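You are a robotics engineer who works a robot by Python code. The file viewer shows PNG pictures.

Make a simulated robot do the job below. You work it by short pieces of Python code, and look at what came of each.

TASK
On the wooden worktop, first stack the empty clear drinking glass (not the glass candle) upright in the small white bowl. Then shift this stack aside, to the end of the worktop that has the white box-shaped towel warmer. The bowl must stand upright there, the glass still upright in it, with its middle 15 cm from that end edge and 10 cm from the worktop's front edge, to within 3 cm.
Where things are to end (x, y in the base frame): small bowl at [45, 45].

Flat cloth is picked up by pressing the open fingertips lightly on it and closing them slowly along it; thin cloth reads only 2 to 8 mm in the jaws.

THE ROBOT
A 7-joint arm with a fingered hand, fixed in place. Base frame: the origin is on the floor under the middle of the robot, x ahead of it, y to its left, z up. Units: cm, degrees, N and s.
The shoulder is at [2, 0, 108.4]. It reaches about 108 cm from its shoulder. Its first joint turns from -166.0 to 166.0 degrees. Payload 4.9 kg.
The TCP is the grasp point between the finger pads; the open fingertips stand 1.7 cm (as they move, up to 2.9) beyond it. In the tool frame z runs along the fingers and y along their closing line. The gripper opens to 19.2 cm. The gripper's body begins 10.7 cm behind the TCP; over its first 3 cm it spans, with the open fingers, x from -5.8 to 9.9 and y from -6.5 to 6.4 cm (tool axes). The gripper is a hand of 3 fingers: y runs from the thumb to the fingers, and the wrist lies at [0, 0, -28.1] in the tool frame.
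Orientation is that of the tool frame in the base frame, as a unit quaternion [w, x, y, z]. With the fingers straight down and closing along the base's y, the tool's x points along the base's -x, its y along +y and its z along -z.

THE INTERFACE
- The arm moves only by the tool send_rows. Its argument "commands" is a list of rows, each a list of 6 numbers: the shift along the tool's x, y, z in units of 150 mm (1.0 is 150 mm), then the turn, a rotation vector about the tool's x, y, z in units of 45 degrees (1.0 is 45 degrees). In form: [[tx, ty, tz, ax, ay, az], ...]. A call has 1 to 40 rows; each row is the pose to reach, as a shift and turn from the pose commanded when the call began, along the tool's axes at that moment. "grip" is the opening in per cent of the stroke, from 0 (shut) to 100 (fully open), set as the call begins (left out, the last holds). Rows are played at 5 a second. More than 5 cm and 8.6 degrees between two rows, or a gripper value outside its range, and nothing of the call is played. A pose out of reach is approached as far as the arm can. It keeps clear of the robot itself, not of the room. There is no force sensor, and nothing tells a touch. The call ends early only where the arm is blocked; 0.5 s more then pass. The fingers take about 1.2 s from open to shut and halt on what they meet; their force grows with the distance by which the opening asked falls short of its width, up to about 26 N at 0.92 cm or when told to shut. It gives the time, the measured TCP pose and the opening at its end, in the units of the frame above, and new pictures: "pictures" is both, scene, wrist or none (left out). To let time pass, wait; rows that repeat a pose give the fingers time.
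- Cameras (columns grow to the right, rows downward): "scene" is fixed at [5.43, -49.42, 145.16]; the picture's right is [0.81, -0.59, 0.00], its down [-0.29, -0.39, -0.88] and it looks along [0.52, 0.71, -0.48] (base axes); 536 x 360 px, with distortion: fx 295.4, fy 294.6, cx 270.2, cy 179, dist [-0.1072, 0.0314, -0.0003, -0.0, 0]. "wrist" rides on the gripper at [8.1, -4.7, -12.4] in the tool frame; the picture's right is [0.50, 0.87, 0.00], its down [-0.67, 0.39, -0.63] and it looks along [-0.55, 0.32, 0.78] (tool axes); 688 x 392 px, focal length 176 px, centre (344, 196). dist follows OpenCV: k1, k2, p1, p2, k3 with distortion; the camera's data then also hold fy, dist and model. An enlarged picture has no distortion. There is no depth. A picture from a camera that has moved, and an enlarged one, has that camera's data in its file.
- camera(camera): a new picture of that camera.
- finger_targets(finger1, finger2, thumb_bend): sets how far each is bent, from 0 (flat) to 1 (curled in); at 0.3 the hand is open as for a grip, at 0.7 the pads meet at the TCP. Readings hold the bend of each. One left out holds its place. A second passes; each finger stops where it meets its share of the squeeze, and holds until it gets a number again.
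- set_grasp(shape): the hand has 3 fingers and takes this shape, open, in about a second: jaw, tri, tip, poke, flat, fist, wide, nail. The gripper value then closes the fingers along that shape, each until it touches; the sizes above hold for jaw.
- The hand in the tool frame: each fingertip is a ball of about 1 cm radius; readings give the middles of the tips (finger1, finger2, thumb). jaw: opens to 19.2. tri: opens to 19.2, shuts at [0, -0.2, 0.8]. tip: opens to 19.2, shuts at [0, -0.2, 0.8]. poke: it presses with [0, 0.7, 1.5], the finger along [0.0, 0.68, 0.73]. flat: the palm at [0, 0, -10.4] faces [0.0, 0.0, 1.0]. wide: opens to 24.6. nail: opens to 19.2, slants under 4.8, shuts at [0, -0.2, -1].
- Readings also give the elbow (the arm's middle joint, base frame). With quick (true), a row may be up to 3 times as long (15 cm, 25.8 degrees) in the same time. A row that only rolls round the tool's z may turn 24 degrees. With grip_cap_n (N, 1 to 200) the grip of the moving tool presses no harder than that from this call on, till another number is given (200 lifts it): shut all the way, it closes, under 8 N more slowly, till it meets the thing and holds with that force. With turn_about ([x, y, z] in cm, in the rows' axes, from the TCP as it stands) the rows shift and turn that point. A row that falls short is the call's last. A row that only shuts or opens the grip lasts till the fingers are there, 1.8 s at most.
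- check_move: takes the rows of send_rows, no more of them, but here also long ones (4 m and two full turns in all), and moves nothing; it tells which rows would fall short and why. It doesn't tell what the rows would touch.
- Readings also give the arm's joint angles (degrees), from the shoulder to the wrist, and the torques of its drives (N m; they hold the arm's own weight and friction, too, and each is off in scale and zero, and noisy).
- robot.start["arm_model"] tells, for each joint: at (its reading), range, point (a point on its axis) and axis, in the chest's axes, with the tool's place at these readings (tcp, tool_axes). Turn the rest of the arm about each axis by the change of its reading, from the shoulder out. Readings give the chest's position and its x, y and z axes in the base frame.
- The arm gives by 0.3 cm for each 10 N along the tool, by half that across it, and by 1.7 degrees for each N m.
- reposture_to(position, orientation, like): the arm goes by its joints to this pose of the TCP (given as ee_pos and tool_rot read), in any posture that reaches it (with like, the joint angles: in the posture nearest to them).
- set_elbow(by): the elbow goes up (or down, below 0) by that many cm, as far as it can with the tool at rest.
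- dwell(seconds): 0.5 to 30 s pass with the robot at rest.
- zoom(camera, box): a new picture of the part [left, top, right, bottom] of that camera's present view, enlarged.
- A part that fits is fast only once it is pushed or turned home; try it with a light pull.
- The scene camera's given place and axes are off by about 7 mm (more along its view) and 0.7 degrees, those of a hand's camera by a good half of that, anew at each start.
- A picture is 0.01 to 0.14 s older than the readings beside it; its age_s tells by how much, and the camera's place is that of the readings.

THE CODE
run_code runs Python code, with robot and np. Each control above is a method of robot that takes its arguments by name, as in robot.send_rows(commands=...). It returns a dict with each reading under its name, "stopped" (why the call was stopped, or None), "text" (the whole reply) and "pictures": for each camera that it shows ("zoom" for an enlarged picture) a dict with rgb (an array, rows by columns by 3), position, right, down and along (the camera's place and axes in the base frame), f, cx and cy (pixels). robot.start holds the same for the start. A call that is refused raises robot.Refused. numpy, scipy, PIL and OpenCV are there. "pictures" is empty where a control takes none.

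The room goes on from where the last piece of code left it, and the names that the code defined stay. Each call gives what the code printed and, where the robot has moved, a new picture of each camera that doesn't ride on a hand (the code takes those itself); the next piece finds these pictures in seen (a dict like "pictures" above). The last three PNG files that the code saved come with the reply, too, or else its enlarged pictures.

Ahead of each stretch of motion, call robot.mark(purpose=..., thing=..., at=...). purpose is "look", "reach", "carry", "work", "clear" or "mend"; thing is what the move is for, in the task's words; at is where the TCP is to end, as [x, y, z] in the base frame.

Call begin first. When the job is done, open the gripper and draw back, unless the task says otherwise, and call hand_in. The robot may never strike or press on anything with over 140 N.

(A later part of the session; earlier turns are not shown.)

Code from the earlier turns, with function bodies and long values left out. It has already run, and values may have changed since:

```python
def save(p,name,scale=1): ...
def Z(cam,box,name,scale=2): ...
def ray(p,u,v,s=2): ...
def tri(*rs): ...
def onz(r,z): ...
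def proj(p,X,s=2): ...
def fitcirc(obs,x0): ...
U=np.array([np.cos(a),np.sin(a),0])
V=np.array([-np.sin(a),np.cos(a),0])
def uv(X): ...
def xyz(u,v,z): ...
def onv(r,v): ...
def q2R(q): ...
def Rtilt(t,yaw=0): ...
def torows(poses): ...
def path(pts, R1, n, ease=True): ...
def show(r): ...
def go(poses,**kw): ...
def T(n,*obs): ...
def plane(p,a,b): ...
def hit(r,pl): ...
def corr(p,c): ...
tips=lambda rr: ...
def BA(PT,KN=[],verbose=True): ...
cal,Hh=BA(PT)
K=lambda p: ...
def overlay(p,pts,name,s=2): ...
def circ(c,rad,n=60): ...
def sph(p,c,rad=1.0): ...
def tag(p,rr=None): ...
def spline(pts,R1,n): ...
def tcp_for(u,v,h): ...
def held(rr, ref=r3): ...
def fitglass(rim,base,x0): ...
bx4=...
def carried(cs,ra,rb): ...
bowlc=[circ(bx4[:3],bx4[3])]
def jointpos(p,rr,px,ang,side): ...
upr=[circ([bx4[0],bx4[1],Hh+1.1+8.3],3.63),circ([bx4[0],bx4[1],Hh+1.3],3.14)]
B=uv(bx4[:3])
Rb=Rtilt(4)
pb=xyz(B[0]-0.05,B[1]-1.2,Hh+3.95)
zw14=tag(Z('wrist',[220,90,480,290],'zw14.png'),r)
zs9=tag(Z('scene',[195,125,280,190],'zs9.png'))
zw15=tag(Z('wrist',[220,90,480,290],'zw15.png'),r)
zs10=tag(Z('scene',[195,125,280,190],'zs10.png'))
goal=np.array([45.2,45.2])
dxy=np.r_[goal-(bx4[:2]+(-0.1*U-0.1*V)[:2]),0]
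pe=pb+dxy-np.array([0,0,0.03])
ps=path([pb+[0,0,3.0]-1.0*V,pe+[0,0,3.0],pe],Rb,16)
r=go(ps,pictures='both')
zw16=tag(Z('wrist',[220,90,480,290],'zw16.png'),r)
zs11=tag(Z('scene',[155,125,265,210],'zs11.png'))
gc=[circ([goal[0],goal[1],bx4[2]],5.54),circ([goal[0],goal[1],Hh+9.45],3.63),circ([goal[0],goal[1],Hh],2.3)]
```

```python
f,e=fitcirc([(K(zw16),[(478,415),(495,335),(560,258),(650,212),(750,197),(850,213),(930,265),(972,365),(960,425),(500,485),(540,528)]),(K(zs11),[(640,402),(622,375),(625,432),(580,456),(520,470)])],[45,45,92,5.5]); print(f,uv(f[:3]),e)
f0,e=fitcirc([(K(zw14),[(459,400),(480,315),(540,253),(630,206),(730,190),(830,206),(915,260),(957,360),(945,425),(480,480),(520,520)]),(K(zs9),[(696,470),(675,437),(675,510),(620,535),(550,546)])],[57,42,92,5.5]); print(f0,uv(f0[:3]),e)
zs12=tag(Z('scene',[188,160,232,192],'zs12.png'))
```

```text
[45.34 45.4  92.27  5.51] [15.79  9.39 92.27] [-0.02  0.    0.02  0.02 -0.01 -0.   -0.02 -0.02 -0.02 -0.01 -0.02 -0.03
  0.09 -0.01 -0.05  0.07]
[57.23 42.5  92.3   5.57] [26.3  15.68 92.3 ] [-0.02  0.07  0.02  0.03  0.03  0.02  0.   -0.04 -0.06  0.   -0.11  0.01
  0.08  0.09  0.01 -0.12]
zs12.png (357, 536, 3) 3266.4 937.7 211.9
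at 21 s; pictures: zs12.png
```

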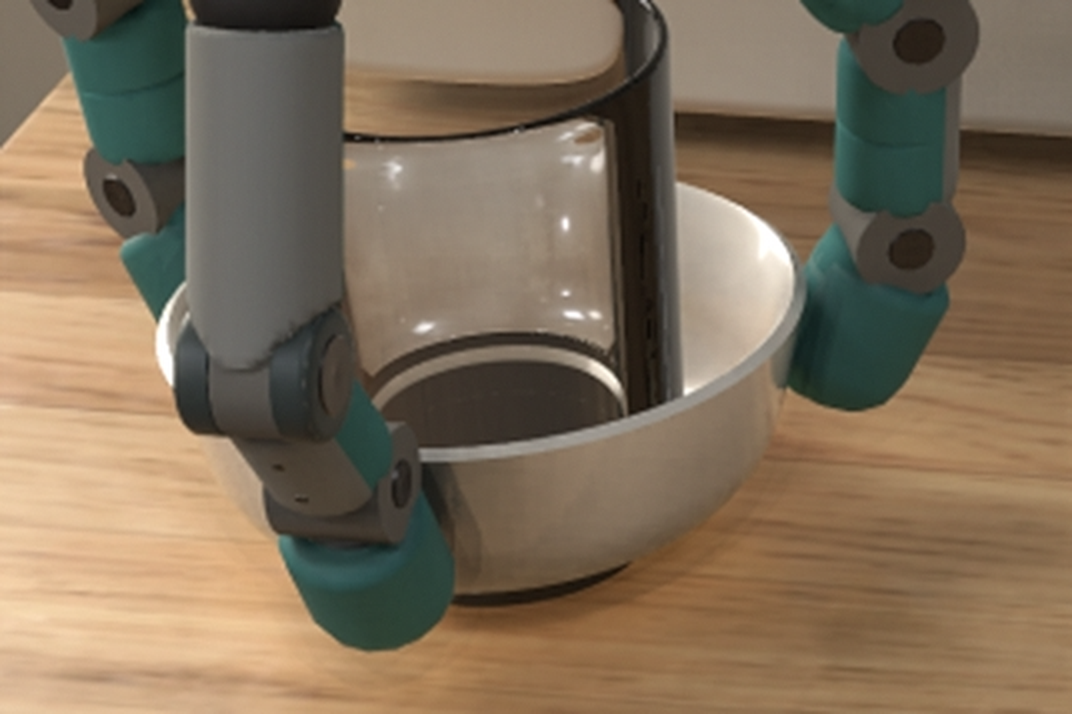

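```python
pf=xyz(21,-3,113)
robot.mark(purpose='clear',thing='small white bowl with the glass in it',at=list(map(float,pf)))
r=robot.finger_targets(finger1=0.42,finger2=0.42,thumb_bend=0.47); show(r)
ps=path([pe+[0,0,14],pe+[0,0,20]-2*V,pf],Rb,14); print([uv(p) for p,_ in ps])
r=go(ps,grip=100,pictures='both'); r10=r
w10=tag(r['pictures']['wrist'],r); save(w10,'w10.png',2)
zs13=tag(Z('scene',[155,140,260,210],'zs13.png'))
zs14=tag(Z('scene',[170,60,460,230],'zs14.png'))
```

```text
{'stopped': None, 'time_s': 22.4, 'ee_pos': [44.51, 44.28, 91.68], 'tool_rot': [0.01, 0.38, 0.924, 0.033], 'finger_gap': 10.76, 'bend': [0.42, 0.42, 0.47], 'fingertips': [[6.56, 3.85, 0.8], [-6.76, 3.82, 0.81], [0.01, -6.34, 0.85]], 'joint angles': [-52.7, 20.1, 17.9, 81.7, -0.3, 56.2, 7.6], 'joint torques': [-0.92, -21.56, -27.23, -10.7, -0.68, -0.1, 0.02]}
uv [15.99  8.01 91.68]
[array([15.88,  8.05, 92.1 ]), array([15.88,  8.04, 93.6 ]), array([15.89,  7.97, 95.88]), array([15.92,  7.81, 98.66]), array([ 16.  ,   7.46, 101.62]), array([ 16.18,   6.85, 104.48]), array([ 16.52,   5.92, 107.01]), array([ 17.05,   4.66, 109.07]), array([ 17.77,   3.11, 110.62]), array([ 18.62,   1.4 , 111.69]), array([ 19.5 ,  -0.28, 112.37]), array([ 20.28,  -1.71, 112.76]), array([ 20.81,  -2.66, 112.94]), array([ 21.,  -3., 113.])]
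{'stopped': None, 'time_s': 25.7, 'ee_pos': [40.5, 32.99, 113.12], 'tool_rot': [0.01, 0.38, 0.924, 0.034], 'finger_gap': 19.1, 'bend': [0.3, 0.3, 0.3], 'fingertips': [[9.26, 5.21, 0.68], [-9.22, 5.31, 0.67], [0.1, -10.61, 0.8]], 'joint angles': [-48.3, -2.3, 11.0, 90.2, 0.1, 77.0, 3.0], 'joint torques': [-0.7, -14.2, -23.44, -12.07, -0.88, -0.08, 0.04]}
uv [ 21.06  -2.84 113.12]
zs13.png (357, 536, 3) 1476.9 586.5 198.8
zs14.png (357, 536, 3) 520.4 181.6 242.7
at 26 s; pictures: scene, w10.png, zs13.png, zs14.png
```

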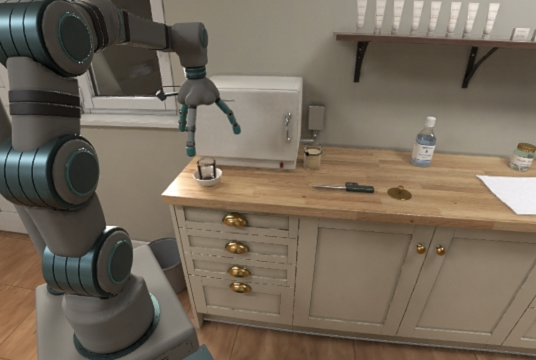

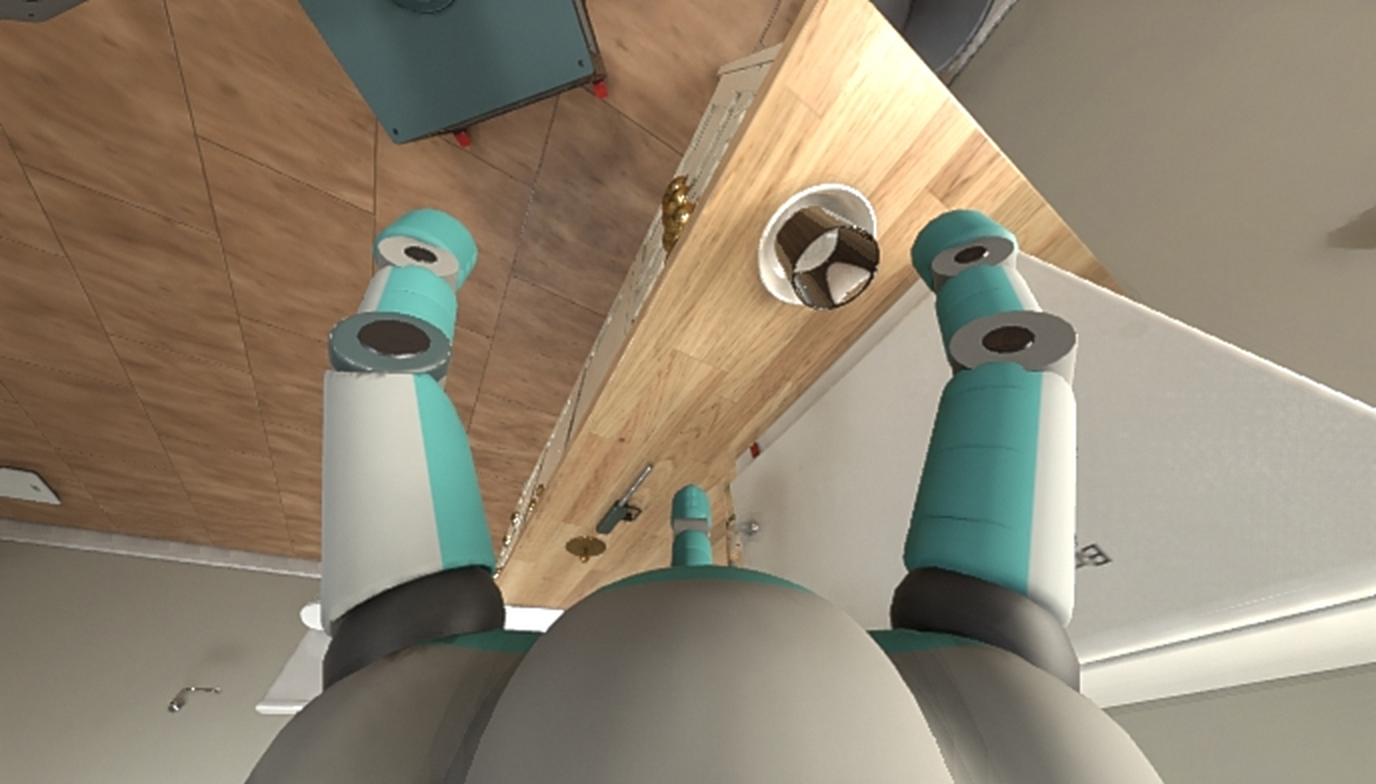

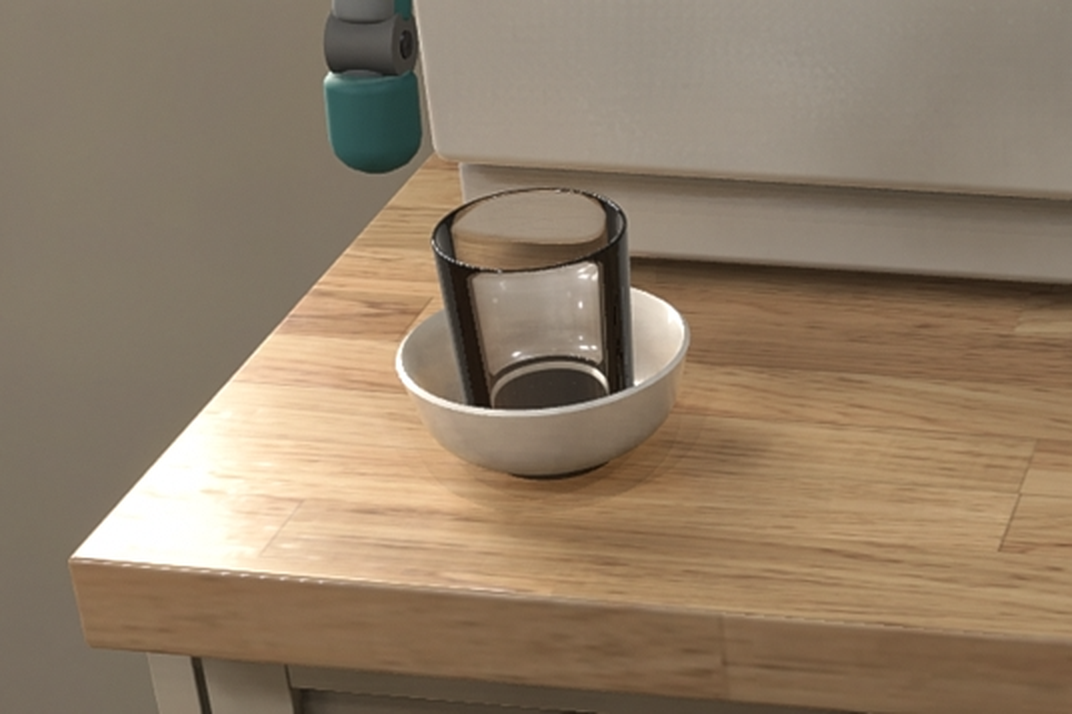

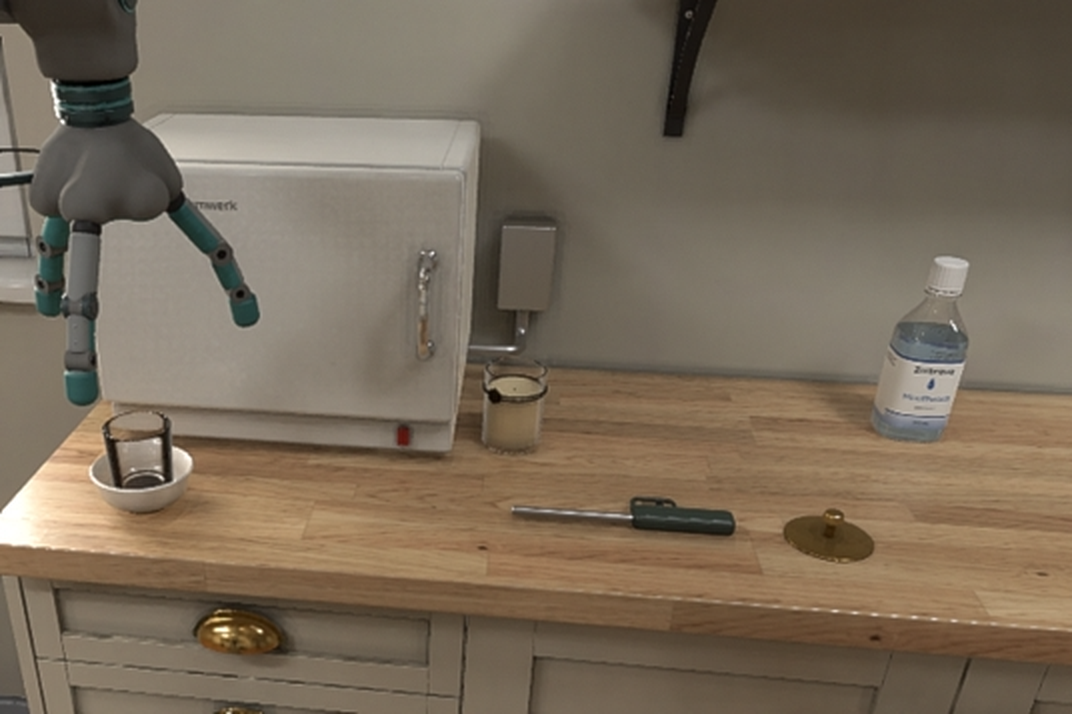

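```python
fb,e=fitcirc([(K(zs13),[(395,365),(412,330),(440,312),(640,290),(675,308),(690,335),(670,372),(610,401),(520,416),(440,406),(407,388)]),(K(w10),[(758,262),(768,222),(795,195),(832,183),(864,193),(876,220),(768,290),(790,304)])],[45,45,92,5.5]); print('bowl',fb,e)
fg,e=fitcirc([(K(zs13),[(431,240),(455,209),(500,192),(550,187),(600,195),(628,220),(600,253),(510,273),(455,264)]),(K(w10),[(792,278),(806,245),(845,226),(873,238),(880,260),(862,295),(828,309),(800,298)])],[45,45,97,3.6]); print('glass rim',fg,e)
def dist(a,b):
    A=onz(ray(K(a[0]),*a[1:]),Hh)[:2];Bq=onz(ray(K(b[0]),*b[1:]),Hh)[:2]; t=(Bq-A)/np.linalg.norm(Bq-A); d=fb[:2]-A; return abs(t[0]*d[1]-t[1]*d[0])
print('from end',dist((zs13,70,559),(zs13,432,156)),dist((w10,872,3),(w10,1125,292)),'from front',dist((zs13,70,559),(zs13,1060,636)),dist((w10,828,3),(w10,575,437)))
print('lean deg',np.degrees(np.arctan(np.linalg.norm(fg[:2]-fb[:2])/(fg[2]-fb[2]+2))))
```

```text
bowl [45.42 45.39 92.3   5.55] [-0.03 -0.06 -0.14  0.03  0.01  0.01  0.04 -0.08 -0.07 -0.02 -0.01 -0.04
  0.1   0.06  0.06  0.15 -0.   -0.02  0.04]
glass rim [45.39 45.33 97.28  3.62] [-0.06 -0.04  0.08  0.09  0.05  0.04  0.05  0.09  0.01  0.02  0.12 -0.03
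 -0.13 -0.01  0.08 -0.17 -0.2 ]
from end 15.050107043334584 15.087924274296562 from front 10.073084152534756 9.801484871415013
lean deg 0.5633408001707527
at 26 s; pictures: none, as the robot has not moved
```

Request:
hand_in()

```text
Handed in.
```

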